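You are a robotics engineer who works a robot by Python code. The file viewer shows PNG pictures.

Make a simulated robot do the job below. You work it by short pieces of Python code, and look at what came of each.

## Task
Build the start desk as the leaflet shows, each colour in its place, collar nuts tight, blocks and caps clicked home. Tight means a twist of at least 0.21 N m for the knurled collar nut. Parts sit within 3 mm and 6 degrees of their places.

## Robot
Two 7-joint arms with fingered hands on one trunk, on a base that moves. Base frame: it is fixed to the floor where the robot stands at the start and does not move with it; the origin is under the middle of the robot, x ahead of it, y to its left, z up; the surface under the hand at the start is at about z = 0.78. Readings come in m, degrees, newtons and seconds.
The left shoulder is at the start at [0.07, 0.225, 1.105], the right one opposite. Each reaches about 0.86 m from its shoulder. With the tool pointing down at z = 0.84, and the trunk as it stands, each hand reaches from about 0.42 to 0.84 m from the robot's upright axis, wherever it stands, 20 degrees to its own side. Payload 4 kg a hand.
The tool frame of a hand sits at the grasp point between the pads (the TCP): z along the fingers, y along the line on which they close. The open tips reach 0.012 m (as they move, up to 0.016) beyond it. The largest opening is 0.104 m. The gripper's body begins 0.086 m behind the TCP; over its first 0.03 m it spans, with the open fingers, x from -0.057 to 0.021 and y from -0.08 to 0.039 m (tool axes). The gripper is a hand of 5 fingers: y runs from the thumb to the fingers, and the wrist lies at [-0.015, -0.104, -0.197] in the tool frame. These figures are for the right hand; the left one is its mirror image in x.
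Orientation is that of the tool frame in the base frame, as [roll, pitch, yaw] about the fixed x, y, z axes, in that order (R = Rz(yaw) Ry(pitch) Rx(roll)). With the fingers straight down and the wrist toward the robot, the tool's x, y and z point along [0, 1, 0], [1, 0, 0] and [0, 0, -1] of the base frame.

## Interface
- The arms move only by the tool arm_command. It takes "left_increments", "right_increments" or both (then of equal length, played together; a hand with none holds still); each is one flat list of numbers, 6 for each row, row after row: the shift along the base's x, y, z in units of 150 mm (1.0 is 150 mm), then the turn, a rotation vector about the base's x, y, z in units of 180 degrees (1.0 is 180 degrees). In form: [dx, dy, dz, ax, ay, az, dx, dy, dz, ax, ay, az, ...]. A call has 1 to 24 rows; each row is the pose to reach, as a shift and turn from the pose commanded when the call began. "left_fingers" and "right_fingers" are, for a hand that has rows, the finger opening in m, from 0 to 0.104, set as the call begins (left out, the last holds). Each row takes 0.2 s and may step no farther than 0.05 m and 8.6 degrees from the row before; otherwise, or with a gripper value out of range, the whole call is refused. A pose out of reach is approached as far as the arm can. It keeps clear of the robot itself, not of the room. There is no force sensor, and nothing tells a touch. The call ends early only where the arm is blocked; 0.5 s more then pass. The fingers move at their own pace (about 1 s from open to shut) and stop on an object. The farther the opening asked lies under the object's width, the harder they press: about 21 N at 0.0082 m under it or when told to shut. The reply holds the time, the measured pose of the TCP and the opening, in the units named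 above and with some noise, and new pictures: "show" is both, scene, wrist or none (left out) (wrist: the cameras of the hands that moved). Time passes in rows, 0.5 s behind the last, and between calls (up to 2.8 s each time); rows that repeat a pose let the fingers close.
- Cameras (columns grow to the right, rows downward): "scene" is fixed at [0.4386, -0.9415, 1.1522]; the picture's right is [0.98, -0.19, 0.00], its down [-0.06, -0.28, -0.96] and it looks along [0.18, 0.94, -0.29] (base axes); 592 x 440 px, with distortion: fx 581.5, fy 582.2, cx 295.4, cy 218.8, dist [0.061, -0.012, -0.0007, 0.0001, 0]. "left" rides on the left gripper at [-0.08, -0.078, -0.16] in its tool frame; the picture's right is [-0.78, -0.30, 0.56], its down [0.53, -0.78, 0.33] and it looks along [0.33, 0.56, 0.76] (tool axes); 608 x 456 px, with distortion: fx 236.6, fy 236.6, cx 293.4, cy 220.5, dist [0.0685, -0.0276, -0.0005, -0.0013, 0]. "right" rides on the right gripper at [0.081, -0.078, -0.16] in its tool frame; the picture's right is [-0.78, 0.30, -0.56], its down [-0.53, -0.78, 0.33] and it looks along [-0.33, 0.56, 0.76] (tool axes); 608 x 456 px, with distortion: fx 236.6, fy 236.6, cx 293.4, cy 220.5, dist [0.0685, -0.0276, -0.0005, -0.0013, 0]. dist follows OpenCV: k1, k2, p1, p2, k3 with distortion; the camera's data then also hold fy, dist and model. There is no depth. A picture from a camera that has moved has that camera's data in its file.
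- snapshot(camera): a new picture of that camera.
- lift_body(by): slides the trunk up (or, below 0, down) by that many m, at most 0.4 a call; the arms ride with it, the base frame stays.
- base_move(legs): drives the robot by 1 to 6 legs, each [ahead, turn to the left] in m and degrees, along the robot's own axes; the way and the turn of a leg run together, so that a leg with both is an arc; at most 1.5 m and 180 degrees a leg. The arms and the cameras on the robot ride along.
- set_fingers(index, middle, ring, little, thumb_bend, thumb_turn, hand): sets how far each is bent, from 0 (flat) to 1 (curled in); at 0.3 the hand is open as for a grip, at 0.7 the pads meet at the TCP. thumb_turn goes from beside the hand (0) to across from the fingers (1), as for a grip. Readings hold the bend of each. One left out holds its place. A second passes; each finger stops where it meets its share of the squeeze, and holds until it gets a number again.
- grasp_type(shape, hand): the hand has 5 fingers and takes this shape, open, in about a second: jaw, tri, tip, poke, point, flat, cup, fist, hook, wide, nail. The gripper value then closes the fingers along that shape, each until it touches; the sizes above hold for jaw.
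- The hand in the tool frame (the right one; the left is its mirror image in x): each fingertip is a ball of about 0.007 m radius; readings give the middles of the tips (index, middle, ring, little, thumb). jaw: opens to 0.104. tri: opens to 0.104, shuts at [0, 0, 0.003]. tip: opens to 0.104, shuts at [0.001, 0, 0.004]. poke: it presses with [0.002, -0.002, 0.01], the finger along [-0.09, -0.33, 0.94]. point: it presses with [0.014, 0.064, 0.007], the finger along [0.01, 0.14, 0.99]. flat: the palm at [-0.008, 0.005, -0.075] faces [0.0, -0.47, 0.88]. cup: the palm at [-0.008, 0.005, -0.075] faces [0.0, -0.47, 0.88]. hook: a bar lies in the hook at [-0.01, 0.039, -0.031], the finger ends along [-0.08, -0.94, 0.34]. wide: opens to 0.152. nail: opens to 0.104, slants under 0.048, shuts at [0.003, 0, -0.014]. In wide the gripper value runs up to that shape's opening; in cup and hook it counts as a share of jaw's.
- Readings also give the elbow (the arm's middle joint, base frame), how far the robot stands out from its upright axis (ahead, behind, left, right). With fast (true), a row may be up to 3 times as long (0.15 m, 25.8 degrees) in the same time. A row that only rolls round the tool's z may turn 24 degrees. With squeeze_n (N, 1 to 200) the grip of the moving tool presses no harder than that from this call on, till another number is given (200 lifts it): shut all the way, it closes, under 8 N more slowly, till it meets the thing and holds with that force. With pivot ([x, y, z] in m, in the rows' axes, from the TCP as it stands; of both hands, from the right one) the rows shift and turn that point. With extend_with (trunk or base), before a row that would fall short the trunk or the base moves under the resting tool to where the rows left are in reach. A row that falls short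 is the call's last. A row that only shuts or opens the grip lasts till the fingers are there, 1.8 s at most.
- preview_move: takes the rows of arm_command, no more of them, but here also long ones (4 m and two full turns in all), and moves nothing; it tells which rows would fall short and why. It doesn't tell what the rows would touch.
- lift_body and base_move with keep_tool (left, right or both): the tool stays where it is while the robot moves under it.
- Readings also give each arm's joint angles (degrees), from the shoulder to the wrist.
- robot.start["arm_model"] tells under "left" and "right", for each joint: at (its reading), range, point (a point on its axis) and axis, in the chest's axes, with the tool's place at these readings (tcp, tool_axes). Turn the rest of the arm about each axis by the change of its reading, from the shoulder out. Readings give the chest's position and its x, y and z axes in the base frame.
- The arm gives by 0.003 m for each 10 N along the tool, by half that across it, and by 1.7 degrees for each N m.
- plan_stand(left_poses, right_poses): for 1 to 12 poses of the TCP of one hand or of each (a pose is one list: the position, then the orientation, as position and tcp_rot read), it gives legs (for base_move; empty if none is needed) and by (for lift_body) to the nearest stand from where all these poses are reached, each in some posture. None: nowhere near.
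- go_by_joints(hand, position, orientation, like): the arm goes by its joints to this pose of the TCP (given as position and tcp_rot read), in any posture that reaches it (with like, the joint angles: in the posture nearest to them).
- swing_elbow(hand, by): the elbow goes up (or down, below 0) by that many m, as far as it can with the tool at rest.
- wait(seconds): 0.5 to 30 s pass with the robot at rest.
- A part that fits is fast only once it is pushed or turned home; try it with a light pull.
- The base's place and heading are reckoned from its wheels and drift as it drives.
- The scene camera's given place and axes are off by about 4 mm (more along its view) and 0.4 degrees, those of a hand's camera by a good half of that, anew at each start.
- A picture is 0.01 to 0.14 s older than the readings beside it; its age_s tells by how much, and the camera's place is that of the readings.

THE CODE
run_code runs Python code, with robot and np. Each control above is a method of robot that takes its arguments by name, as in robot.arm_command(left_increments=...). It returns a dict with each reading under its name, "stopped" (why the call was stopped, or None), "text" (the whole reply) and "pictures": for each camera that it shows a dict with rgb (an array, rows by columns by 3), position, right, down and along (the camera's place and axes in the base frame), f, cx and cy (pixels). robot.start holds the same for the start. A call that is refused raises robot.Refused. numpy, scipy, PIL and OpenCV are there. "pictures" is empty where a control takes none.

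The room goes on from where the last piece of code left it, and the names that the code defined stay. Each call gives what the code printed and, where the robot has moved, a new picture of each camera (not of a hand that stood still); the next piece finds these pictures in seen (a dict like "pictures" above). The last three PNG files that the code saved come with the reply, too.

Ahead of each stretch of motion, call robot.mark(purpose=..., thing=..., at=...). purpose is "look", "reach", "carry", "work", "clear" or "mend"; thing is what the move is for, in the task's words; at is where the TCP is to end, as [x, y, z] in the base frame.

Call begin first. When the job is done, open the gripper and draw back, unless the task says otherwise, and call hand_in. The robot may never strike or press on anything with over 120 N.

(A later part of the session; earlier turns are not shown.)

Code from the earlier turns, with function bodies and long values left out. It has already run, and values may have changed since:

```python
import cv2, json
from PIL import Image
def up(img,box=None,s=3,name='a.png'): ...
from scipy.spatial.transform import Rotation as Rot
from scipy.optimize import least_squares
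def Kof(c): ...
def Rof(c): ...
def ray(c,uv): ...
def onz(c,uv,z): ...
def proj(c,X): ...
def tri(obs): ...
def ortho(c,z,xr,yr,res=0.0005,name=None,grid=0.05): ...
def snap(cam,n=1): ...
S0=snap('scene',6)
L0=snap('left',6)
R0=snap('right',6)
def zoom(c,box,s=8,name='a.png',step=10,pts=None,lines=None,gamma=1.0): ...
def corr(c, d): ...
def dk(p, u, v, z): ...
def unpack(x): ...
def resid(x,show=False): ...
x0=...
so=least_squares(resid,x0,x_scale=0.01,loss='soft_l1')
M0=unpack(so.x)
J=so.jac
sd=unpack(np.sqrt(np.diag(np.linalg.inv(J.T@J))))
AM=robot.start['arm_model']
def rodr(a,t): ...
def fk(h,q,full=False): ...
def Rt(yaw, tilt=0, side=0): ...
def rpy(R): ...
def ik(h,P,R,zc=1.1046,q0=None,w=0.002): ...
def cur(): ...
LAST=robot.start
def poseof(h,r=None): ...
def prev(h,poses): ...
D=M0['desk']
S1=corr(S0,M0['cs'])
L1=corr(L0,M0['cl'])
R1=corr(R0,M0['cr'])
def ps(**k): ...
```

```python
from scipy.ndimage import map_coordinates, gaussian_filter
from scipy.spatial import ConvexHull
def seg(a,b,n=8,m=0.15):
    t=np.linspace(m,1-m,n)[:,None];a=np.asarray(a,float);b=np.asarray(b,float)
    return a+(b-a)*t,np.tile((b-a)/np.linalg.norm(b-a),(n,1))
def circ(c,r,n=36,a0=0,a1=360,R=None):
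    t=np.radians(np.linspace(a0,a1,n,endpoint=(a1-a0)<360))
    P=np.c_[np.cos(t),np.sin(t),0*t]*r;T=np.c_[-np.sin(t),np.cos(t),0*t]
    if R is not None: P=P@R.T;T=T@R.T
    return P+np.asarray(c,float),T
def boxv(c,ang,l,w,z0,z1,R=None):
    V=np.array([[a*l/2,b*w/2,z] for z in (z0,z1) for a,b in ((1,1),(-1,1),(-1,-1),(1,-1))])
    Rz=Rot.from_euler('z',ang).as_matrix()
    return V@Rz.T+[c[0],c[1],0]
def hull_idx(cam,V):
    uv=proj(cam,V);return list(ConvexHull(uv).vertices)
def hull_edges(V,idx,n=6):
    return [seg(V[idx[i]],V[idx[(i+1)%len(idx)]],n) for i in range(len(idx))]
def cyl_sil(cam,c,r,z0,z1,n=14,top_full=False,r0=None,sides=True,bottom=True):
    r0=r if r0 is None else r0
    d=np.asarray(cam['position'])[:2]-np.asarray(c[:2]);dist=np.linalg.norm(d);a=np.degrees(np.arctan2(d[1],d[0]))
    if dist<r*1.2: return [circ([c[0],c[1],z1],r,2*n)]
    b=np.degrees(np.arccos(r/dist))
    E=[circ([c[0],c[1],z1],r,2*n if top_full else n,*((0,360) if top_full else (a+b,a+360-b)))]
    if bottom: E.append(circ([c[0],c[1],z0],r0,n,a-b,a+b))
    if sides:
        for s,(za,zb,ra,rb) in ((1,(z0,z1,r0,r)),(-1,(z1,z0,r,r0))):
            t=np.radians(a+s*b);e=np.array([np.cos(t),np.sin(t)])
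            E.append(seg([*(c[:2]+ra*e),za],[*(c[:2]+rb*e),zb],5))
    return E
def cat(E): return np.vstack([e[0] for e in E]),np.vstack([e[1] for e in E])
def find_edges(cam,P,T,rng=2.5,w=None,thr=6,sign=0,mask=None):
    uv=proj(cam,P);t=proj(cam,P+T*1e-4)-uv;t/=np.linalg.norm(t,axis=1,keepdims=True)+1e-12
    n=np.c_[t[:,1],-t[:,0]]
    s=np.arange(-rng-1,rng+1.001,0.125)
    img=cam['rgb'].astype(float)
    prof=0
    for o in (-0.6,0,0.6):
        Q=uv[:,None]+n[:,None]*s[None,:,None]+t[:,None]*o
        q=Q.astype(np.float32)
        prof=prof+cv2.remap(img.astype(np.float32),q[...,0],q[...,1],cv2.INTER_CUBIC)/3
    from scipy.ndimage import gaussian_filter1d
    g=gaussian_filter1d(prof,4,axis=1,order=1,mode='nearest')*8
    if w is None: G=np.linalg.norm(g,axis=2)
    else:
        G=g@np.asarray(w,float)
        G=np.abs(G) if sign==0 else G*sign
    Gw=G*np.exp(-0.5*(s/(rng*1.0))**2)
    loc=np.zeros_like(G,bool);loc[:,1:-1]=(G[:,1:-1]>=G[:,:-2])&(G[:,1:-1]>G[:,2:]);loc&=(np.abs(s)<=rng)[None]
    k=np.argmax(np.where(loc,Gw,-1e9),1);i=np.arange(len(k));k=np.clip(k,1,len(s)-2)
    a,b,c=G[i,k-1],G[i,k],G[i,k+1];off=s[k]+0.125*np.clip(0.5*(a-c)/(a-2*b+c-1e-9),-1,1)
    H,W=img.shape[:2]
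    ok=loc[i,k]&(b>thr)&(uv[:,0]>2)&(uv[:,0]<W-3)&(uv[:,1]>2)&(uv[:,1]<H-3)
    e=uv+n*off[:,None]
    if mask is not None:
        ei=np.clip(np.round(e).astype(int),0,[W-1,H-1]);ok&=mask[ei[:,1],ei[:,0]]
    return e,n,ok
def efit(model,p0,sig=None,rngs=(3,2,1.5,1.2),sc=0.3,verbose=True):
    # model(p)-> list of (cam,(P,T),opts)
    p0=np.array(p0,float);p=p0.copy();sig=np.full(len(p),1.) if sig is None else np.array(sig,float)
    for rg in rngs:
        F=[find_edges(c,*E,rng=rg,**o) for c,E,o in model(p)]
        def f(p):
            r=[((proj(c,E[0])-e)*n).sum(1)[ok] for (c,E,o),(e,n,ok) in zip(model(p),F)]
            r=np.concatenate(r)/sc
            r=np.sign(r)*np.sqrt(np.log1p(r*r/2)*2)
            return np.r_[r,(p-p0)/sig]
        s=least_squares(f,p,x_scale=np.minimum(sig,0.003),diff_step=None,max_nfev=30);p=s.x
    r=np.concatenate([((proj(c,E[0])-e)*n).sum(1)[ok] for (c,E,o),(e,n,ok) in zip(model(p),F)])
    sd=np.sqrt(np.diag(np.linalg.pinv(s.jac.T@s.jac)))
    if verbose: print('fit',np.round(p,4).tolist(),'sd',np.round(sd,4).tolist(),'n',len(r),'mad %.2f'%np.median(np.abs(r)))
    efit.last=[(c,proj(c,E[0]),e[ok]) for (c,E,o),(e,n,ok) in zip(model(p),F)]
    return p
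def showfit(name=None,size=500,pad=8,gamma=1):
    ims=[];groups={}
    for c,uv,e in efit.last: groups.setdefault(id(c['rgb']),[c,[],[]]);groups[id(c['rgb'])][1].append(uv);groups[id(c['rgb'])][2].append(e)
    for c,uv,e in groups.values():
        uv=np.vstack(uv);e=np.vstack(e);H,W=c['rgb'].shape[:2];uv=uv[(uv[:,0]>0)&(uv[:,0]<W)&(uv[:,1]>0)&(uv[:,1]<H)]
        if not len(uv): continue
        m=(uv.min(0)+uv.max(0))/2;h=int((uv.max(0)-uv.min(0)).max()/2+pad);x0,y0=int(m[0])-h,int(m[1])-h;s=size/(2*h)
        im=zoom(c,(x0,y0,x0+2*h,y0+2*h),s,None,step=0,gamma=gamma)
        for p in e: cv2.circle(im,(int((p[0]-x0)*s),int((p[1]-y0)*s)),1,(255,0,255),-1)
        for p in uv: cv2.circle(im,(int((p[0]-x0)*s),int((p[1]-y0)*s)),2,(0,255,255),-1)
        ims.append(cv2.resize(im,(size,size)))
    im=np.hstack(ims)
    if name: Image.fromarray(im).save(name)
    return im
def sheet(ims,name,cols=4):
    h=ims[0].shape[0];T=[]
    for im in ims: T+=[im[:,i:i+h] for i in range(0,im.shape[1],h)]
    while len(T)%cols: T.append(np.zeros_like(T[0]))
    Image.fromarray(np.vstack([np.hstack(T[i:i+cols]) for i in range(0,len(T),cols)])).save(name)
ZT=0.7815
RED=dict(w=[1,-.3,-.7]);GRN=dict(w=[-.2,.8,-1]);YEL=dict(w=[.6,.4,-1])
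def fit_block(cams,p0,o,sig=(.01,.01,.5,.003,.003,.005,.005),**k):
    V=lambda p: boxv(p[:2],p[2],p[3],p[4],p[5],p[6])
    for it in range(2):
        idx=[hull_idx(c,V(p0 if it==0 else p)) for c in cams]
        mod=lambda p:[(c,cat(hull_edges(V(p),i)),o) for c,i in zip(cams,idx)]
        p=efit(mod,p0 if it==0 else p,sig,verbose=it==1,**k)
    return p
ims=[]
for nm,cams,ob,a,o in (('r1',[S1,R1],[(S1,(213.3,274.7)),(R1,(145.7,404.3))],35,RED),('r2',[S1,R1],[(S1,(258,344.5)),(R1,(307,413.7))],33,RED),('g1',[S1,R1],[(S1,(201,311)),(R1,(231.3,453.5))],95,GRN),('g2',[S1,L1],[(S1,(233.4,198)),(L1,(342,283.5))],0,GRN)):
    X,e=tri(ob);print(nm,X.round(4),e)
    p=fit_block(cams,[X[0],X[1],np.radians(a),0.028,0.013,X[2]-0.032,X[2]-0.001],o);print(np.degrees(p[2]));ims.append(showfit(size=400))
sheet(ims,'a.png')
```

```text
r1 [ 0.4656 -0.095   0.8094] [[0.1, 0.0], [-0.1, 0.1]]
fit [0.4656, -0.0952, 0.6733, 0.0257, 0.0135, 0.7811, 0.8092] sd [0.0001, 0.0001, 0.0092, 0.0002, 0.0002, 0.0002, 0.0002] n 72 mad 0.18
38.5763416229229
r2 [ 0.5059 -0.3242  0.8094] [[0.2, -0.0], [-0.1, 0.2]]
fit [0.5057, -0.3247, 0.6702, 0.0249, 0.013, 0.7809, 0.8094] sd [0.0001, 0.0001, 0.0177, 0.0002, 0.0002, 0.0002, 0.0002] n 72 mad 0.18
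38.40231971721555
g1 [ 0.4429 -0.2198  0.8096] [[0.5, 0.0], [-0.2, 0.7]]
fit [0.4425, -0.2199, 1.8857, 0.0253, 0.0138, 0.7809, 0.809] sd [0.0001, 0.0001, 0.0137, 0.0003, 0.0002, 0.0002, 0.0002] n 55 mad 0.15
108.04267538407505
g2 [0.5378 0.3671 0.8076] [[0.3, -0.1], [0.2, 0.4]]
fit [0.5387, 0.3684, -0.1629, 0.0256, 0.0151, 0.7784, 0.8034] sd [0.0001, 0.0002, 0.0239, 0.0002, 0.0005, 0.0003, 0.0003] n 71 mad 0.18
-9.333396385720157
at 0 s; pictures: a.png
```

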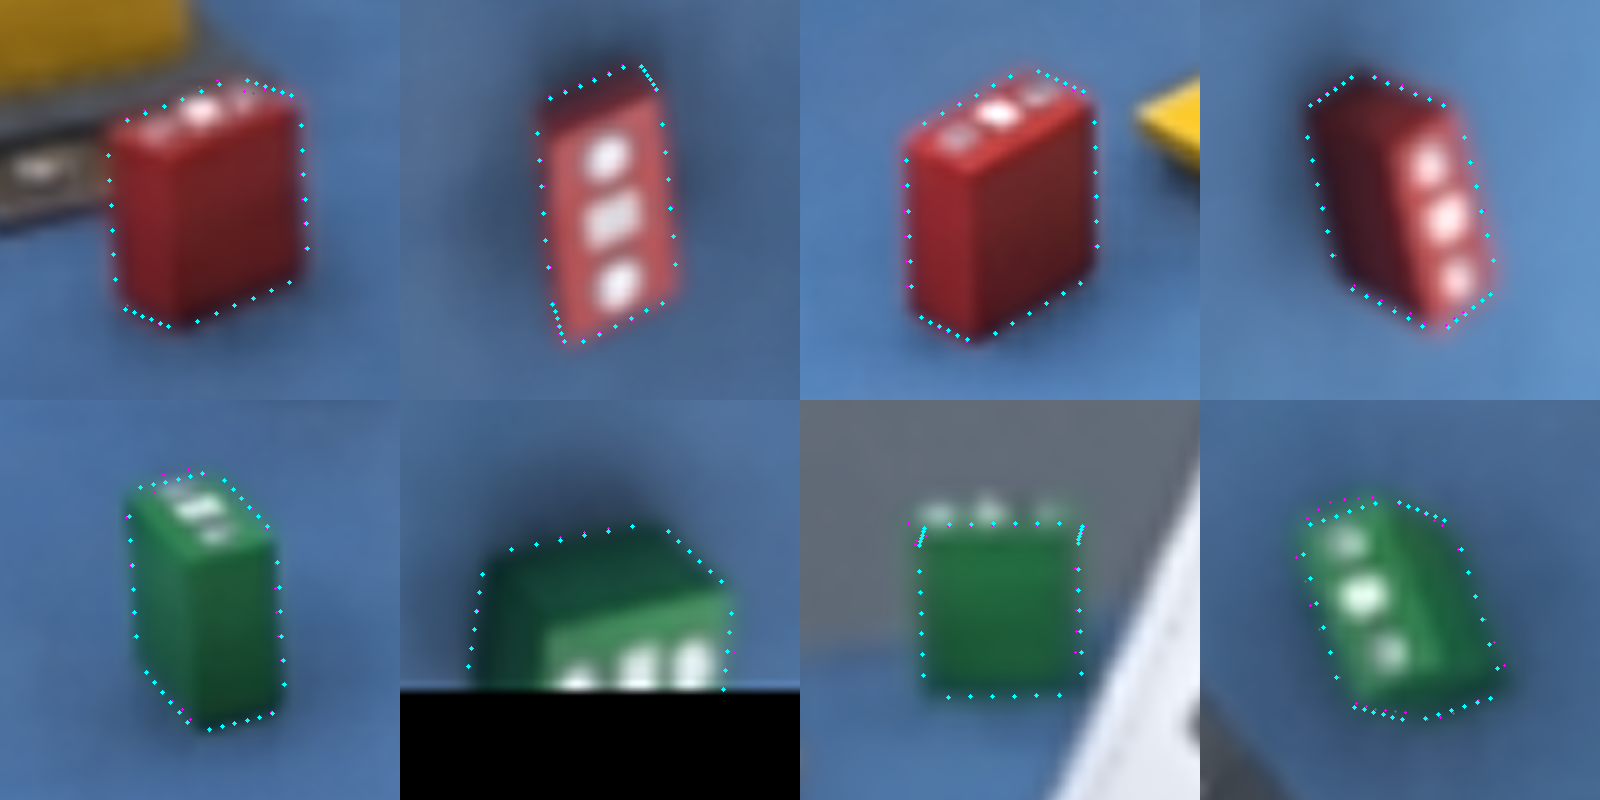

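```python
ims=[];OB={}
OB['r1']=[0.4656,-0.0952,38.6];OB['r2']=[0.5057,-0.3247,38.4];OB['g1']=[0.4425,-0.2199,108.0]
for nm,c,uv,a,o,zt in (('r3',S1,(484.2,268.8),55,RED,0.781),('r4',L1,(342,220.3),30,RED,0.7795),('g2',L1,(342,283.5),-5,GRN,0.7795)):
    X=onz(c,uv,zt+0.029)
    p=fit_block([c],[X[0],X[1],np.radians(a),0.0257,0.0136,zt,zt+0.0282],o,sig=(.01,.01,.5,.0003,.0003,.0002,.0002));print(nm,np.degrees(p[2]));ims.append(showfit(size=330));OB[nm]=[p[0],p[1],np.degrees(p[2])]
def fit_cyl(cams,p0,o,sig=(.01,.01,.003,.004,.004),inner=None,**k):
    def mod(p):
        out=[(c,cat(cyl_sil(c,p[:2],p[2],p[3],p[4])),o) for c in cams]
        if inner: out+=[(c,circ([p[0],p[1],p[4]],p[5],24),{}) for c in cams]
        return out
    return efit(mod,p0,sig,**k)
print('pin1');p=fit_cyl([S1,R1],[0.5293,-0.0123,0.007,0.781,0.805],{});ims.append(showfit(size=330));OB['p1']=p[:2]
for nm,uv in (('p2',(446.5,307.7)),('p3',(468,284.7))):
    X=onz(S1,uv,0.806);print(nm);p=fit_cyl([S1],[X[0],X[1],0.007,0.781,0.806],{},sig=(.01,.01,.003,.0002,.004));ims.append(showfit(size=330));OB[nm]=p[:2]
X=onz(S1,(398.3,324),0.791);print('nut');p=fit_cyl([S1],[X[0],X[1],0.016,0.781,0.791,0.011],{},sig=(.01,.01,.003,.0002,.004,.003),inner=True);ims.append(showfit(size=330));OB['n1']=p[:2]
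OB['n2']=onz(S1,(510.5,292.7),p[4])[:2];OB['n3']=onz(L1,(318.3,212.3),p[4]-0.001)[:2]
print('gcap');p=fit_cyl([S1,L1,R1],[0.5255,0.04,0.015,0.781,0.793],GRN);ims.append(showfit(size=330));OB['c1']=p[:2]
print('rcap');p=fit_cyl([S1,L1],[0.491,0.115,0.02,0.786,0.793],RED);ims.append(showfit(size=330));OB['c2']=p[:2]
OB['c3']=onz(L1,(300,233.3),0.792)[:2]
print('ring');p=fit_cyl([S1,L1],[0.466,0.198,0.022,0.78,0.783,0.013],{},sig=(.01,.01,.003,.004,.004,.003),inner=True);ims.append(showfit(size=330));OB['w1']=p[:2]
OB['w2']=onz(L1,(369.3,255.2),0.783)[:2];OB['w3']=onz(L1,(327.5,245.8),0.783)[:2]
sheet(ims,'a.png',5)
for k in OB: print(k,np.round(OB[k],4))
# leaflet corners
for ob in ([(S1,(450.5,115)),(R1,(357,108))],[(S1,(292.5,96)),(L1,(284.5,127))]): print(tri(ob))
print('stand corner',onz(S1,(455.5,271),0.782),onz(L1,(344.3,200),0.781))
print('back edge',onz(S1,(480,270),0.781),onz(L1,(281,233),0.78),onz(L1,(310,197),0.78))
print('belt leaflet',tri([(S1,(589.5,128)),(R1,(434.5,148))]),onz(S1,(484.5,339),0.781))
```

```text
fit [0.8856, -0.1567, 1.0008, 0.0256, 0.0149, 0.7811, 0.8091] sd [0.0003, 0.0005, 0.0143, 0.0003, 0.0002, 0.0002, 0.0002] n 36 mad 0.16
r3 57.34013618682913
fit [0.6479, 0.3135, 0.5561, 0.0258, 0.0136, 0.7795, 0.8077] sd [0.0002, 0.0002, 0.0167, 0.0002, 0.0002, 0.0002, 0.0002] n 36 mad 0.10
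r4 31.8620974073333
fit [0.5385, 0.3676, -0.0588, 0.0259, 0.0141, 0.7793, 0.8079] sd [0.0002, 0.0002, 0.0236, 0.0002, 0.0002, 0.0002, 0.0002] n 36 mad 0.12
g2 -3.3674661092557825
pin1
fit [0.5292, -0.0123, 0.0065, 0.7815, 0.805] sd [0.0001, 0.0001, 0.0001, 0.0003, 0.0002] n 76 mad 0.10
p2
fit [0.7705, -0.2675, 0.0053, 0.781, 0.8061] sd [0.0003, 0.0005, 0.0002, 0.0002, 0.0003] n 33 mad 0.15
p3
fit [0.8353, -0.2008, 0.0058, 0.781, 0.8056] sd [0.0003, 0.0006, 0.0001, 0.0002, 0.0003] n 38 mad 0.12
nut
fit [0.7017, -0.2714, 0.0165, 0.781, 0.7897, 0.0109] sd [0.0002, 0.0005, 0.0001, 0.0002, 0.0003, 0.0001] n 62 mad 0.15
gcap
fit [0.5259, 0.0402, 0.0139, 0.7802, 0.7921] sd [0.0001, 0.0001, 0.0, 0.0002, 0.0002] n 107 mad 0.15
rcap
fit [0.4893, 0.1172, 0.0197, 0.788, 0.7961] sd [0.0001, 0.0001, 0.0001, 0.0004, 0.0002] n 74 mad 0.28
ring
fit [0.4656, 0.1997, 0.0224, 0.7799, 0.7835, 0.0109] sd [0.0001, 0.0001, 0.0001, 0.0002, 0.0002, 0.0001] n 118 mad 0.20
r1 [ 0.4656 -0.0952 38.6   ]
r2 [ 0.5057 -0.3247 38.4   ]
g1 [  0.4425  -0.2199 108.    ]
r3 [ 0.8856 -0.1567 57.3401]
r4 [ 0.6479  0.3135 31.8621]
g2 [ 0.5385  0.3676 -3.3675]
p1 [ 0.5292 -0.0123]
p2 [ 0.7705 -0.2675]
p3 [ 0.8353 -0.2008]
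n1 [ 0.7017 -0.2714]
n2 [ 0.9012 -0.2083]
n3 [0.708  0.3561]
c1 [0.5259 0.0402]
c2 [0.4893 0.1172]
c3 [0.686  0.4149]
w1 [0.4656 0.1997]
w2 [0.5685 0.3045]
w3 [0.6285 0.3706]
(array([ 0.83281624, -0.10947404,  1.04431914]), [[0.0, -0.1], [-0.1, 0.1]])
(array([0.66201512, 0.27545035, 1.04443786]), [[0.2, -0.3], [0.4, 0.5]])
stand corner [ 0.86860188 -0.09497735  0.782     ] [0.70187044 0.29406435 0.781     ]
back edge [ 0.91176782 -0.09670073  0.781     ] [0.72487054 0.46730247 0.78      ] [0.76434457 0.36110409 0.78      ]
belt leaflet (array([ 0.93268271, -0.28706414,  1.04445914]), [[-0.2, 0.3], [0.3, -0.2]]) [ 0.80237267 -0.31667908  0.781     ]
at 0 s; pictures: a.png
```

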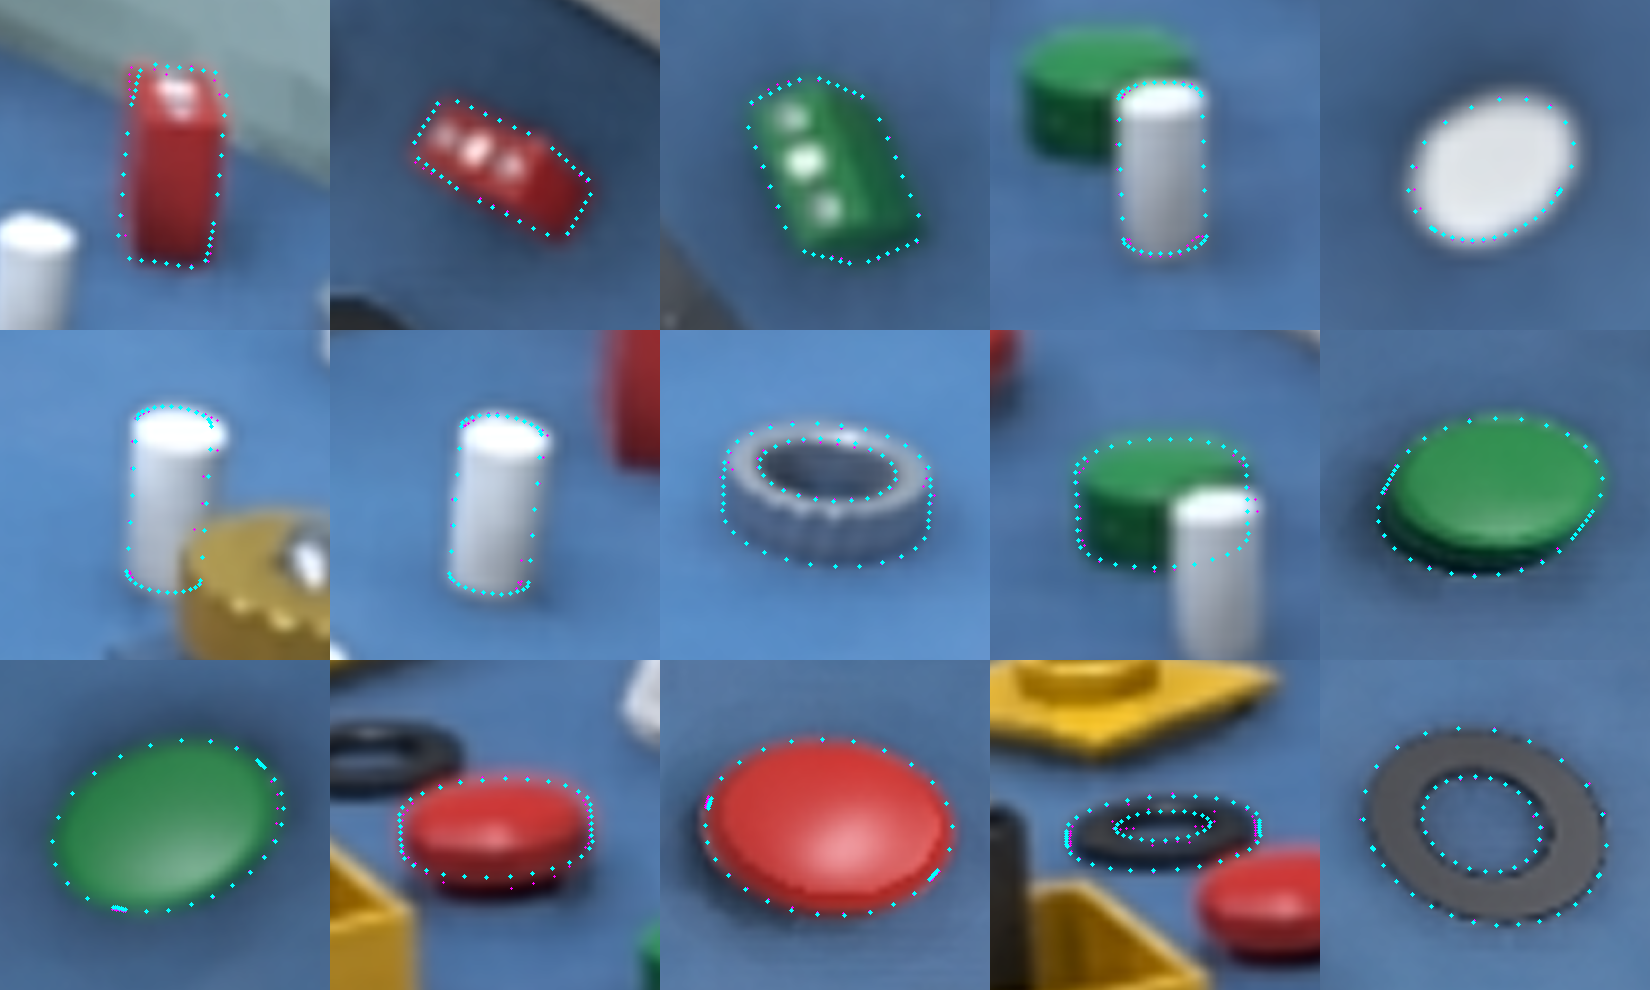

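```python
print('sign corner',tri([(S1,(358,16.5)),(R1,(578.7,114))]))
def keep(r):
    global LAST
    LAST=r
    if r.get('stopped'): print('STOPPED:',r['stopped'])
    return r
robot.mark(purpose='reach',thing='red block',at=[0.4656,-0.0952,0.807])
r=keep(robot.grasp_type(shape='tip',hand='right'));print(r['text'])
s=snap('scene',3);rr=snap('right',3)
zoom(s,(200,0,400,160),7,'s.png')
```

```text
sign corner (array([ 0.6737519 , -0.14273382,  1.18712475]), [[-0.0, -3.0], [-10.3, 4.4]])
t: 0.9
left_position: [0.4948, 0.3116, 1.061]
left_tcp_rot: [179.9, 0.0, 90.0]
left_opening: 0.1036
left_shape: jaw
left_bend: [0.3, 0.3, 0.3, 0.3, 0.3, 0.97]
left_fingertips: [[-0.0066, 0.0576, 0.003], [0.0099, 0.0585, 0.0038], [0.0278, 0.0598, 0.0006], [0.0435, 0.0565, -0.0187], [0.0, -0.0597, 0.0021]]
left_joint angles: [66.0, 58.2, -27.7, 116.9, 67.1, -106.4, 38.9]
left_elbow: [0.2435, 0.5007, 1.0479]
right_position: [0.5993, -0.0981, 1.0272]
right_tcp_rot: [180.0, 0.0, 90.0]
right_opening: 0.1033
right_shape: tip
right_bend: [0.31, 0.9, 0.92, 0.92, 0.3, 0.97]
right_fingertips: [[0.0008, 0.0587, 0.003], [-0.0094, -0.0024, -0.0419], [-0.0254, -0.008, -0.0513], [-0.0369, -0.0088, -0.0549], [-0.0001, -0.0587, 0.0023]]
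right_joint angles: [87.2, 28.8, -64.9, 97.0, -123.7, 96.5, -121.5]
right_elbow: [0.3677, -0.3686, 1.1001]
trunk travel left (down, up): [-0.6, 0.34]
robot x, y, heading: [0.0004, -0.0038, -0.0]
stands out: [0.666, 0.27, 0.582, 0.444]
chest position: [0.0, 0.0001, 1.1046]
chest axes: [[1.0, 0.0, -0.0001], [0.0, 1.0, -0.0001], [0.0001, 0.0001, 1.0]]
at 1 s; pictures: scene, s.png
```

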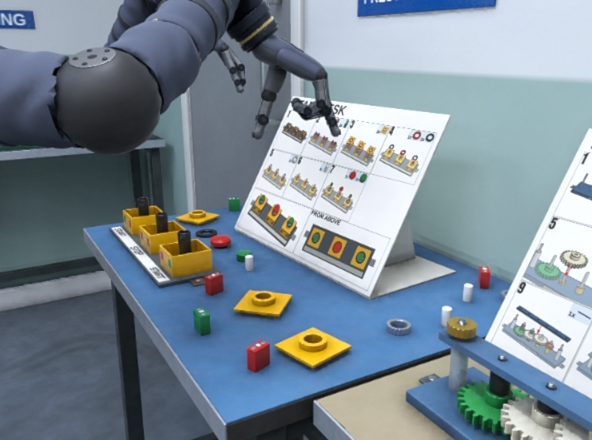

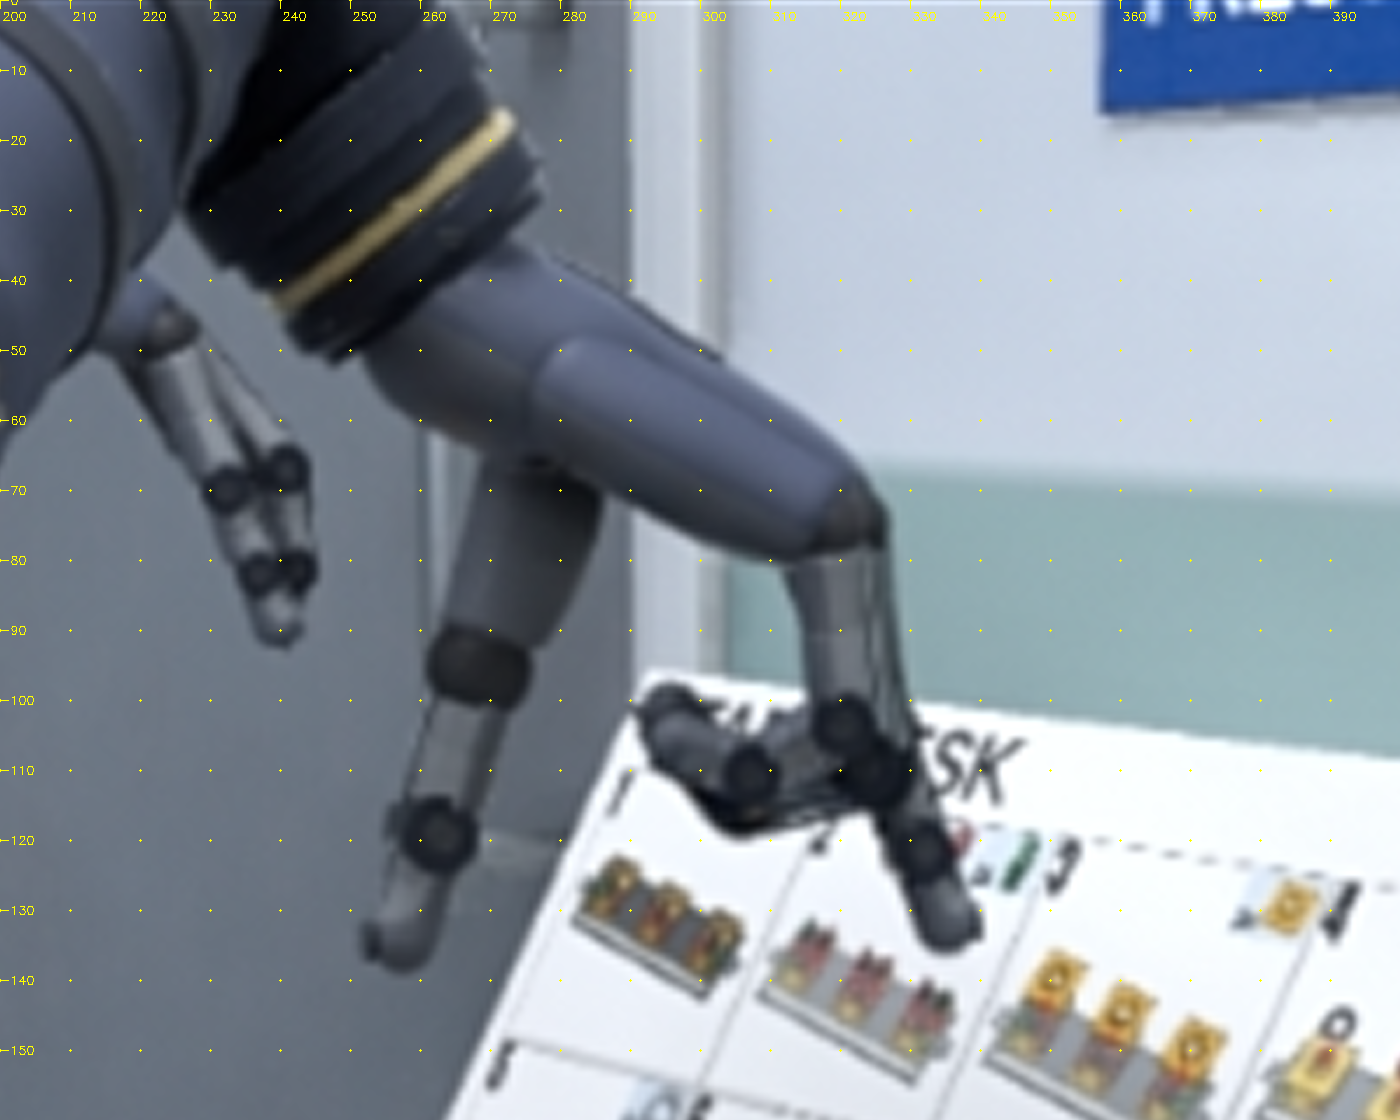

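```python
def orthoF(c,fr,z,h=0.04,res=0.0001,name=None,grid=0.01,gamma=1.0,hv=None):
    # fr=(x,y,angle): view from above, u up, v left
    hv=hv or h
    us=np.arange(h,-h,-res);vs=np.arange(hv,-hv,-res);V,U=np.meshgrid(vs,us)
    cs,sn=np.cos(fr[2]),np.sin(fr[2])
    uv=proj(c,np.stack([fr[0]+U*cs-V*sn,fr[1]+U*sn+V*cs,np.full_like(U,z)],-1)).astype(np.float32)
    im=cv2.remap(c['rgb'],uv[...,0],uv[...,1],cv2.INTER_CUBIC)
    im=np.ascontiguousarray((255*(im/255.)**gamma).astype(np.uint8))
    if grid:
        ov=im.copy()
        for g in np.arange(-np.floor(h/grid),np.floor(h/grid)+1)*grid:
            q=int(round((h-g)/res));cv2.line(ov,(0,q),(im.shape[1],q),(0,255,255) if abs(g)<1e-6 else (255,255,255),1)
        for g in np.arange(-np.floor(hv/grid),np.floor(hv/grid)+1)*grid:
            q=int(round((hv-g)/res));cv2.line(ov,(q,0),(q,im.shape[0]),(0,255,255) if abs(g)<1e-6 else (255,255,255),1)
        im=cv2.addWeighted(ov,0.35,im,0.65,0)
    if name: Image.fromarray(im).save(name)
    return im
D=M0['desk'];PITCH=0.1255
def boxfr(i): 
    b=dk(D,0,(1-i)*PITCH,0);return [b[0],b[1],D[2]]
sheet([orthoF(L1,boxfr(0),0.791,gamma=.7),orthoF(L1,boxfr(1),0.791,gamma=.7),orthoF(R1,boxfr(2),0.791,gamma=.7),orthoF(L1,boxfr(0),0.8238,gamma=.7)],'a.png',2)
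# wall: green/white line seen by three cameras
def wallres(x):
    r=[]
    for c,uv in ((S1,(330,68.0)),(S1,(585,80.5)),(L1,(141,170)),(L1,(258,2)),(R1,(362,2)),(R1,(600,248))):
        X=onz(c,uv,x[1]);r.append(X[0]*np.cos(0.32)+X[1]*np.sin(0.32)-x[0])
    return r
for z in (0.95,1.0,1.03,1.05,1.08): print(z,np.round(wallres([0,z]),3))
```

```text
0.95 [2.572 2.722 1.309 1.306 1.446 1.385]
1.0 [1.973 2.086 1.152 1.15  1.244 1.196]
1.03 [1.613 1.704 1.058 1.056 1.122 1.082]
1.05 [1.373 1.45  0.996 0.994 1.041 1.006]
1.08 [1.014 1.068 0.902 0.901 0.92  0.892]
at 1 s; pictures: a.png
```

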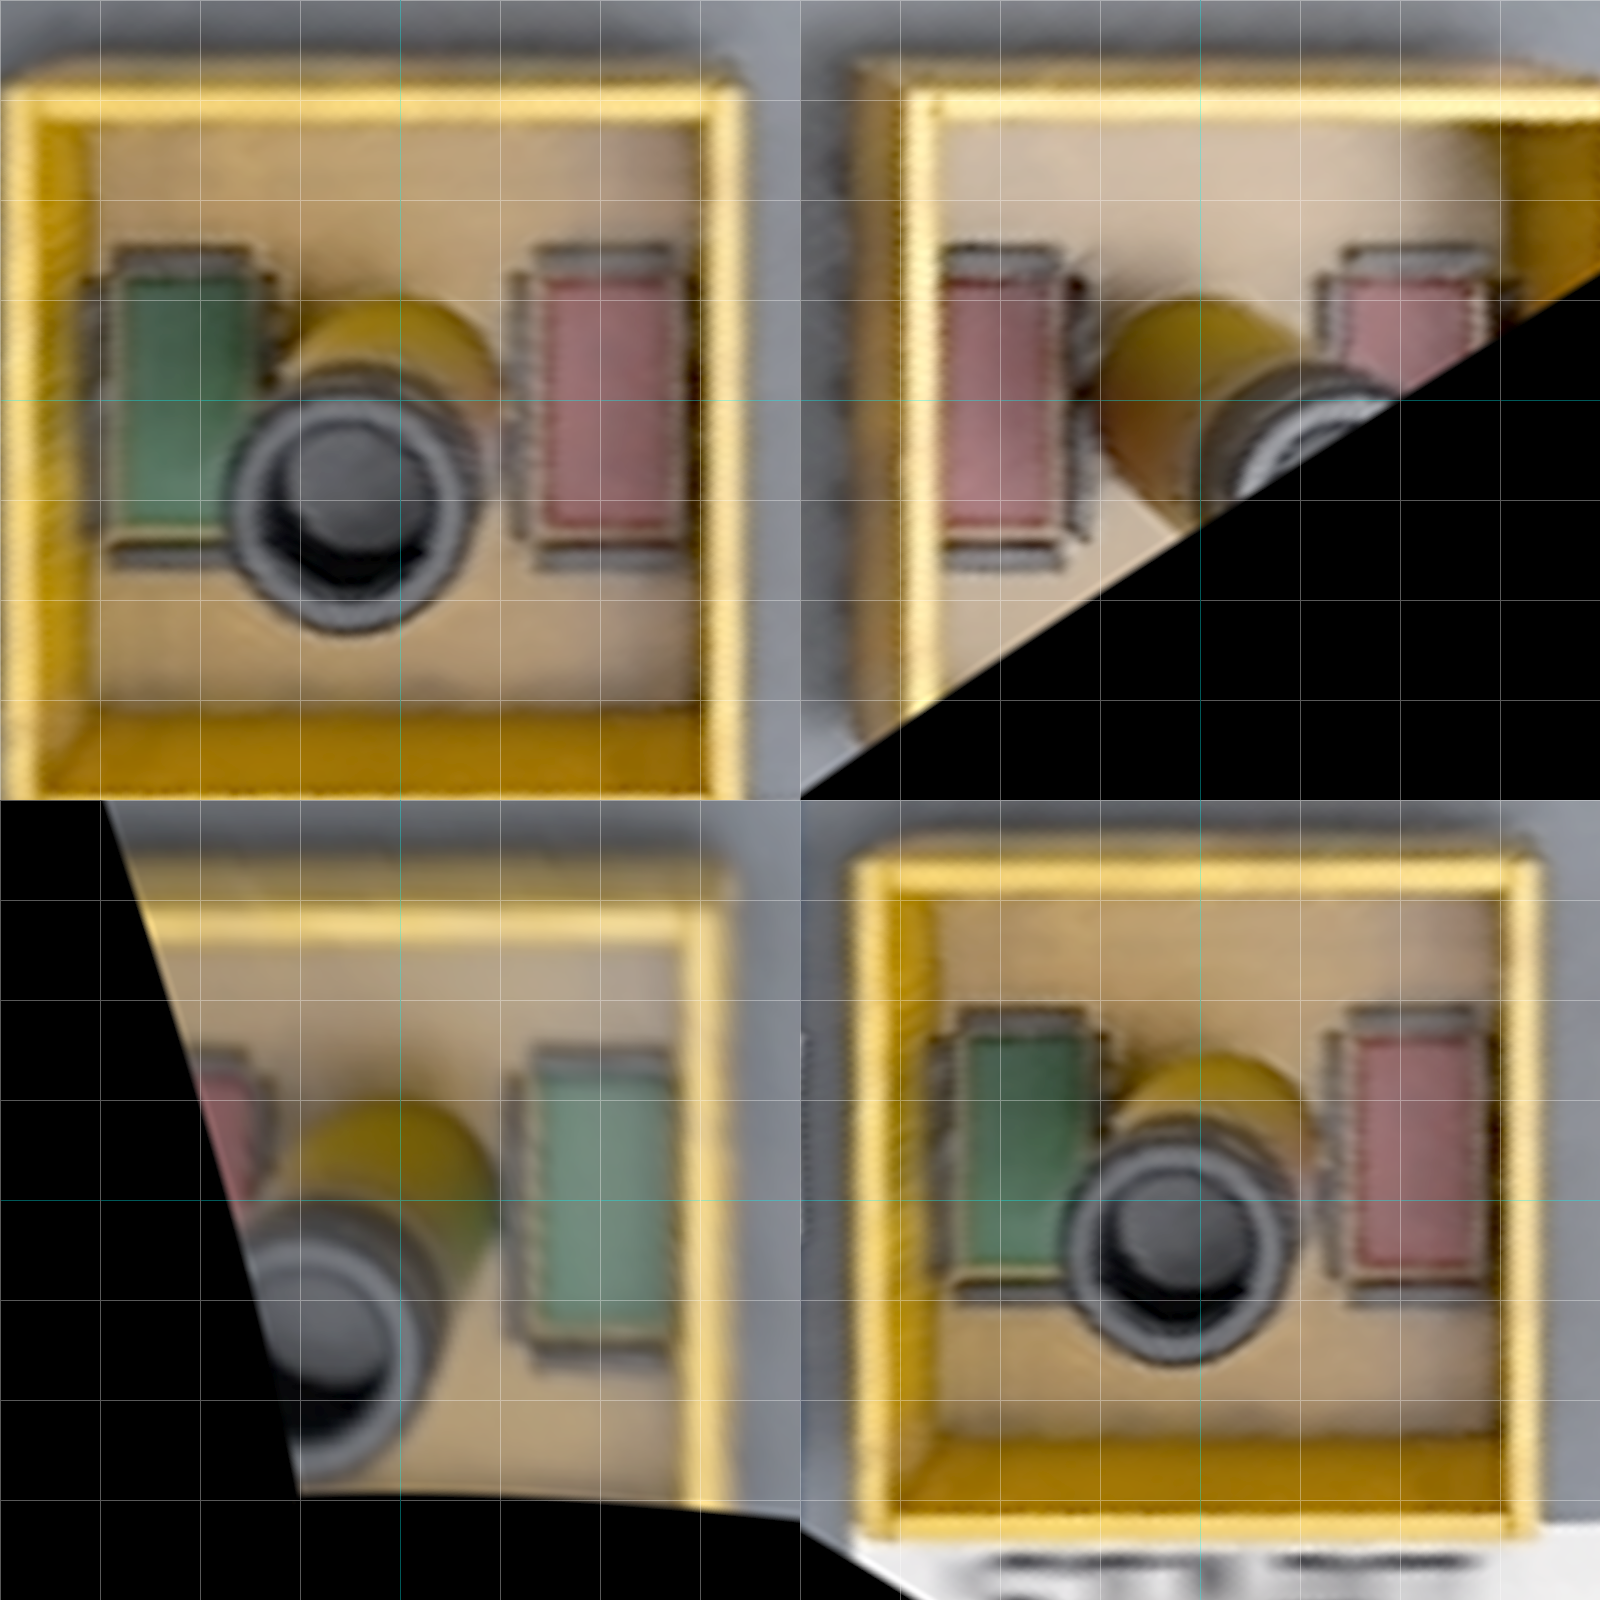

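```python
from scipy.spatial.transform import Slerp
from scipy.ndimage import gaussian_filter1d
CMD={h:poseof(h,robot.start) for h in ('left','right')}
CMD['left']=(CMD['left'][0],Rt(90));CMD['right']=(CMD['right'][0],Rt(90))
def plan_rows(start,wps,v=0.042,w=8.0,blend=0.03,n=None,ease=True):
    # polyline through waypoints with rounded corners, eased; returns list of (P,R)
    pts=[start]+[(np.array(P,float),R) for P,R in wps]
    Pp=[pts[0][0]];Q=[Rot.from_matrix(pts[0][1]).as_quat()]
    for (a,Ra),(b,Rb) in zip(pts[:-1],pts[1:]):
        rv=Rot.from_matrix(Rb@Ra.T).as_rotvec();c=max(np.linalg.norm(b-a)/v,np.degrees(np.linalg.norm(rv))/w)
        m=max(1,int(round(c*100)))
        for t in np.arange(1,m+1)/m:
            Pp.append(a+(b-a)*t);q=(Rot.from_rotvec(rv*t)*Rot.from_matrix(Ra)).as_quat();Q.append(q if q@Q[-1]>0 else -q)
    X=np.c_[np.array(Pp),np.array(Q)]
    sg=blend/v*100/2
    if len(pts)>2 and sg>0.5:
        k=min(len(X)-1,int(4*sg)+1);Xe=np.vstack([2*X[0]-X[k:0:-1],X,2*X[-1]-X[-2:-k-2:-1]])
        X2=gaussian_filter1d(Xe,sg,axis=0,mode='nearest')[k:k+len(X)];X2[0]=X[0];X2[-1]=X[-1];X=X2
    C=(len(X)-1)/100.
    N=n or max(1,int(np.ceil(C+(1.0 if ease and C>1 else 0)-1e-6)))
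    wts=np.ones(N)
    if ease and N>=3: wts[0]=0.55;wts[-1]=0.45
    s=np.cumsum(wts)/wts.sum()*(len(X)-1)
    out=[]
    for t in s:
        i=min(int(t),len(X)-2);f=t-i;x=X[i]*(1-f)+X[i+1]*f
        out.append((x[:3],Rot.from_quat(x[3:]).as_matrix()))
    out[-1]=pts[-1]
    return out
def incs(h,poses):
    p0,R0_=CMD[h];rows=[]
    for P,R in poses: rows+=[float(x) for x in (np.array(P)-p0)/0.15]+[float(x) for x in Rot.from_matrix(R@R0_.T).as_rotvec()/np.pi]
    return rows
def rep(h):
    P,R=poseof(h);e=(P-CMD[h][0])*1000;er=np.degrees(Rot.from_matrix(R@CMD[h][1].T).as_rotvec())
    print('%s t=%.1f P'%(h,LAST['t']),P.tolist(),'rpy',LAST[h+'_tcp_rot'],'err mm',e.round(1).tolist(),'deg',er.round(1).tolist(),'open',LAST[h+'_opening'],'q',np.round(LAST[h+'_joint angles']).astype(int).tolist(),'chest %.3f'%LAST['chest position'][2])
def send(rows,fing=None,quiet=False,**k):
    # rows: {hand:[(P,R),...]}
    fing=fing or {}
    N=max(len(v) for v in rows.values())
    rows={h:list(v)+[v[-1]]*(N-len(v)) for h,v in rows.items()}
    for i in range(0,N,24):
        a={}
        for h,v in rows.items():
            a[h+'_increments']=incs(h,v[i:i+24])
            if i==0 and fing.get(h) is not None: a[h+'_fingers']=float(fing[h])
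        r=keep(robot.arm_command(**a,**k))
        for h,v in rows.items(): CMD[h]=(np.array(v[i:i+24][-1][0],float),v[i:i+24][-1][1])
        if r['stopped'] or 'short' in r['text']:
            print(r['text'][:700]);break
    if not quiet:
        for h in rows: rep(h)
    return r
def go(h,wps,f=None,v=0.042,w=8.0,blend=0.03,n=None,ease=True,**k):
    return send({h:plan_rows(CMD[h],wps,v,w,blend,n,ease)},{h:f},**k)
def grip(h,f,n=1,**k): return send({h:[CMD[h]]*n},{h:f},**k)
def pv(h,wps,full=False):
    rows=plan_rows(CMD[h],wps,v=0.1,w=20)
    if len(rows)>24: rows=plan_rows(CMD[h],wps,v=0.1,w=20,n=24)
    r=robot.preview_move(**{h+'_increments':incs(h,rows)});t=r['text'].split('\n')
    print(h,len(rows),t[0] if not full else t);return r
def pocket(i,s,z): return dk(D,0,(1-i)*PITCH+s*0.021,z)
YD=90+np.degrees(D[2])
g=np.array([0.4425,-0.2199,0.87])
r=pv('right',[(g,Rt(198)),(g-[0,0,0.063],Rt(198)),(g+[0,0,0.03],Rt(198)),(pocket(2,-1,0.9),Rt(YD)),(pocket(2,-1,0.816),Rt(YD))]);print(r.keys())
q=LAST['right_joint angles']
for P,R in [(g,Rt(140)),(g,Rt(170)),(g,Rt(198)),(pocket(2,-1,0.9),Rt(YD)),(pocket(2,-1,0.816),Rt(YD)),(pocket(1,-1,0.816),Rt(YD)),(pocket(0,-1,0.816),Rt(YD))]:
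    q,e=ik('right',P,R,q0=q);print(q.round(0),round(e,1),(fk('right',q,True)[2][3]+[0,0,1.105]).round(3))
```

```text
right 14 right hand would fall short: row 4, 5, 6, 7, 8, 9, 10 (row 4: joint 7 at its end (1 is at the shoulder); short by 0.043 m and 19.0 degrees; another posture of the arm reaches the last pose; with extend_with the robot looks for a place from which the rows are in reach)
dict_keys(['stopped', 'text', 'right hand would fall short', 'right fingertips at the last pose, as now bent (base frame)', 'pictures'])
[ 130.   65. -145.  127.  -95.   30. -170.] 7.3 [ 0.195 -0.519  1.189]
[ 127.   57. -145.  131. -110.   27. -170.] 77.4 [ 0.23  -0.496  1.207]
[ 125.   48. -145.  134. -124.   27. -170.] 138.2 [ 0.267 -0.463  1.222]
[ 118.   24. -119.  129. -122.   61.  -81.] 0.0 [ 0.348 -0.341  1.241]
[ 105.   21. -124.  127. -138.   62.  -74.] 0.0 [ 0.376 -0.329  1.175]
[  95.    2. -111.  117. -133.   77.  -72.] 0.0 [ 0.4   -0.217  1.127]
[  76.  -16.  -97.   99. -141.   93.  -84.] 0.0 [ 0.372 -0.116  1.026]
at 1 s; pictures: scene
```

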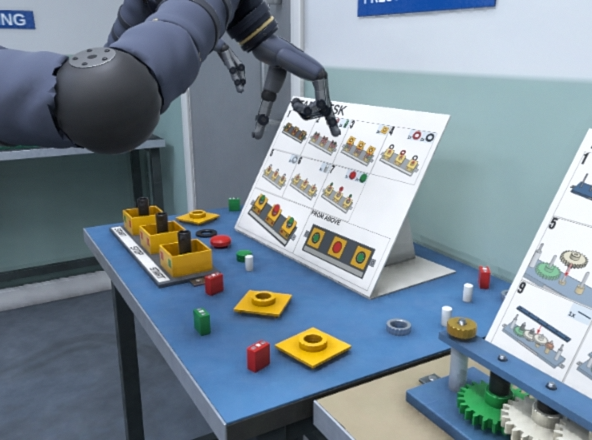

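```python
def _dec(R,a1,a2,a3):
    # R = rot(a1,t1) rot(a2,t2) rot(a3,t3); both solutions
    out=[];d=a1@R@a3
    A=a1@(a3-a2*(a2@a3));B=a1@np.cross(a2,a3);C=d-(a1@a2)*(a2@a3);n=np.hypot(A,B)
    if abs(C)>n: return out
    for s in (1,-1):
        t2=np.arctan2(B,A)+s*np.arccos(C/n);R2=rodr(a2,t2)
        def ang(a,x,y):
            x=x-a*(a@x);y=y-a*(a@y);return np.arctan2(a@np.cross(x,y),x@y)
        t1=ang(a1,R2@a3,R@a3);t3=ang(a3,R.T@a1,R2.T@a1);out.append((t1,t2,t3))
    return out
KIN={}
for h in AM:
    A=AM[h];ax=[np.array(a)/np.linalg.norm(a) for a in A['axis']];pt=np.array(A['point'])
    qs=np.linspace(2,144,300);ds=[np.linalg.norm(rodr(ax[3],np.radians(q-A['at'][3]))@(pt[5]-pt[3])+pt[3]-pt[1]) for q in qs]
    k=int(np.argmax(ds));KIN[h]=(ax,pt,qs[k:],np.array(ds[k:]))
print(KIN['right'][2][0],KIN['right'][3][[0,-1]])
def allik(h,P,R,zc=1.1046,base=(0,0,0),nsw=36,mar=3):
    A=AM[h];ax,pt,qs,ds=KIN[h];at=np.array(A['at']);rg=np.array(A['range'])
    Rb=Rot.from_euler('z',base[2],degrees=True).as_matrix();P=Rb.T@(np.array(P)-[base[0],base[1],zc]);R=Rb.T@R
    R0t=np.array(A['tool_axes']).T;Rtot=R@R0t.T;W=P+Rtot@(pt[5]-np.array(A['tcp']));d=np.linalg.norm(W-pt[1])
    if d>ds[0]-0.002 or d<ds[-1]+0.005: return []
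    q4=np.interp(d,ds[::-1],qs[::-1]);R4=rodr(ax[3],np.radians(q4-at[3]));w0=R4@(pt[5]-pt[3])+pt[3]-pt[1];w0/=np.linalg.norm(w0);w1=(W-pt[1])/d
    c=np.cross(w0,w1);Ra=rodr(c/np.linalg.norm(c),np.arctan2(np.linalg.norm(c),w0@w1));out=[]
    wrap=lambda q:(q+180)%360-180
    for sw in np.linspace(0,2*np.pi,nsw,endpoint=False):
        Rs=rodr(w1,sw)@Ra;E=Rs@(pt[3]-pt[1])+pt[1]
        for s in _dec(Rs,*ax[:3]):
            qa=wrap(np.degrees(s)+at[:3])
            if (qa<rg[:3,0]+mar).any() or (qa>rg[:3,1]-mar).any(): continue
            for w in _dec((Rs@R4).T@Rtot,*ax[4:]):
                qb=wrap(np.degrees(w)+at[4:])
                if (qb<rg[4:,0]+mar).any() or (qb>rg[4:,1]-mar).any(): continue
                out.append((np.r_[qa,q4,qb],Rb@E+[base[0],base[1],zc]))
    return out
def okelbow(h,E,zc): return E[2]>0.93 and E[2]<zc+0.1 and (np.hypot(E[0],E[1])>0.27)
def yawmap(h,P,zc,base=(0,0,0)):
    s={1:'',-1:''}
    for y in range(-90,271,15):
        so=[q for q,E in allik(h,P,Rt(y),zc,base,nsw=18) if okelbow(h,E-[base[0],base[1],0],zc)]
        for k in s: s[k]+=('#' if any(np.sign(q[5])==k for q in so) else '.')+('|' if y%90==75 else '')
    return s
print('yaw from -90 step 15; bars before 0,90,180,270')
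for zc in (1.105,1.25):
  for h,nm,P in [('right','g1',[0.4425,-0.22,0.81]),('right','r2',[0.506,-0.325,0.81]),('right','n1',[0.70,-0.27,0.79])]+[(h,'box%d'%i,pocket(i,0,0.83)) for h in ('right','left') for i in range(3)]+[('left','r1',[0.466,-0.095,0.81]),('left','n3',[0.708,0.356,0.79])]:
    m=yawmap(h,P,zc);print(zc,h[0],nm.ljust(5),'q6+',m[1],' q6-',m[-1])
```

```text
7.224080267558529 [0.64123263 0.23661532]
yaw from -90 step 15; bars before 0,90,180,270
1.105 r g1    q6+ ######|######|######|######|#  q6- ####..|.#####|######|######|#
1.105 r r2    q6+ ######|######|######|######|#  q6- ##..##|######|######|######|#
1.105 r n1    q6+ ......|######|#####.|......|.  q6- ......|######|#####.|......|.
1.105 r box0  q6+ ......|......|..####|#####.|.  q6- ......|......|..####|#####.|.
1.105 r box1  q6+ ###...|....##|######|.#####|#  q6- ###...|....##|######|######|#
1.105 r box2  q6+ ######|######|######|######|#  q6- #####.|..####|######|######|#
1.105 l box0  q6+ ######|####..|.....#|######|#  q6- ######|####..|......|.#####|#
1.105 l box1  q6+ ######|#####.|.#####|######|#  q6- ######|#####.|.####.|.#####|#
1.105 l box2  q6+ ######|######|######|######|#  q6- ######|######|#####.|..####|#
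1.105 l r1    q6+ ######|######|######|.....#|#  q6- ######|######|######|.....#|#
1.105 l n3    q6+ ......|...###|######|#.....|.  q6- ......|...###|######|#.....|.
1.25 r g1    q6+ ######|#####.|.#####|######|#  q6- ####..|######|######|######|#
1.25 r r2    q6+ ######|######|######|######|#  q6- ######|######|######|######|#
1.25 r n1    q6+ ......|..####|####..|......|.  q6- ......|..####|####..|......|.
1.25 r box0  q6+ ......|......|..####|####..|.  q6- ......|......|.#####|####..|.
1.25 r box1  q6+ ##....|..####|######|######|#  q6- ##....|..####|######|######|#
1.25 r box2  q6+ ######|######|######|######|#  q6- #####.|.#####|######|######|#
1.25 l box0  q6+ ######|######|..####|######|#  q6- ######|######|######|.#####|#
1.25 l box1  q6+ ######|####..|.#####|######|#  q6- ######|######|#####.|.#####|#
1.25 l box2  q6+ ######|######|######|######|#  q6- ######|######|#####.|..####|#
1.25 l r1    q6+ .#####|######|#####.|......|.  q6- .#####|######|#####.|......|.
1.25 l n3    q6+ ......|.....#|#####.|......|.  q6- ......|.....#|#####.|......|.
at 1 s; pictures: none, as the robot has not moved
```

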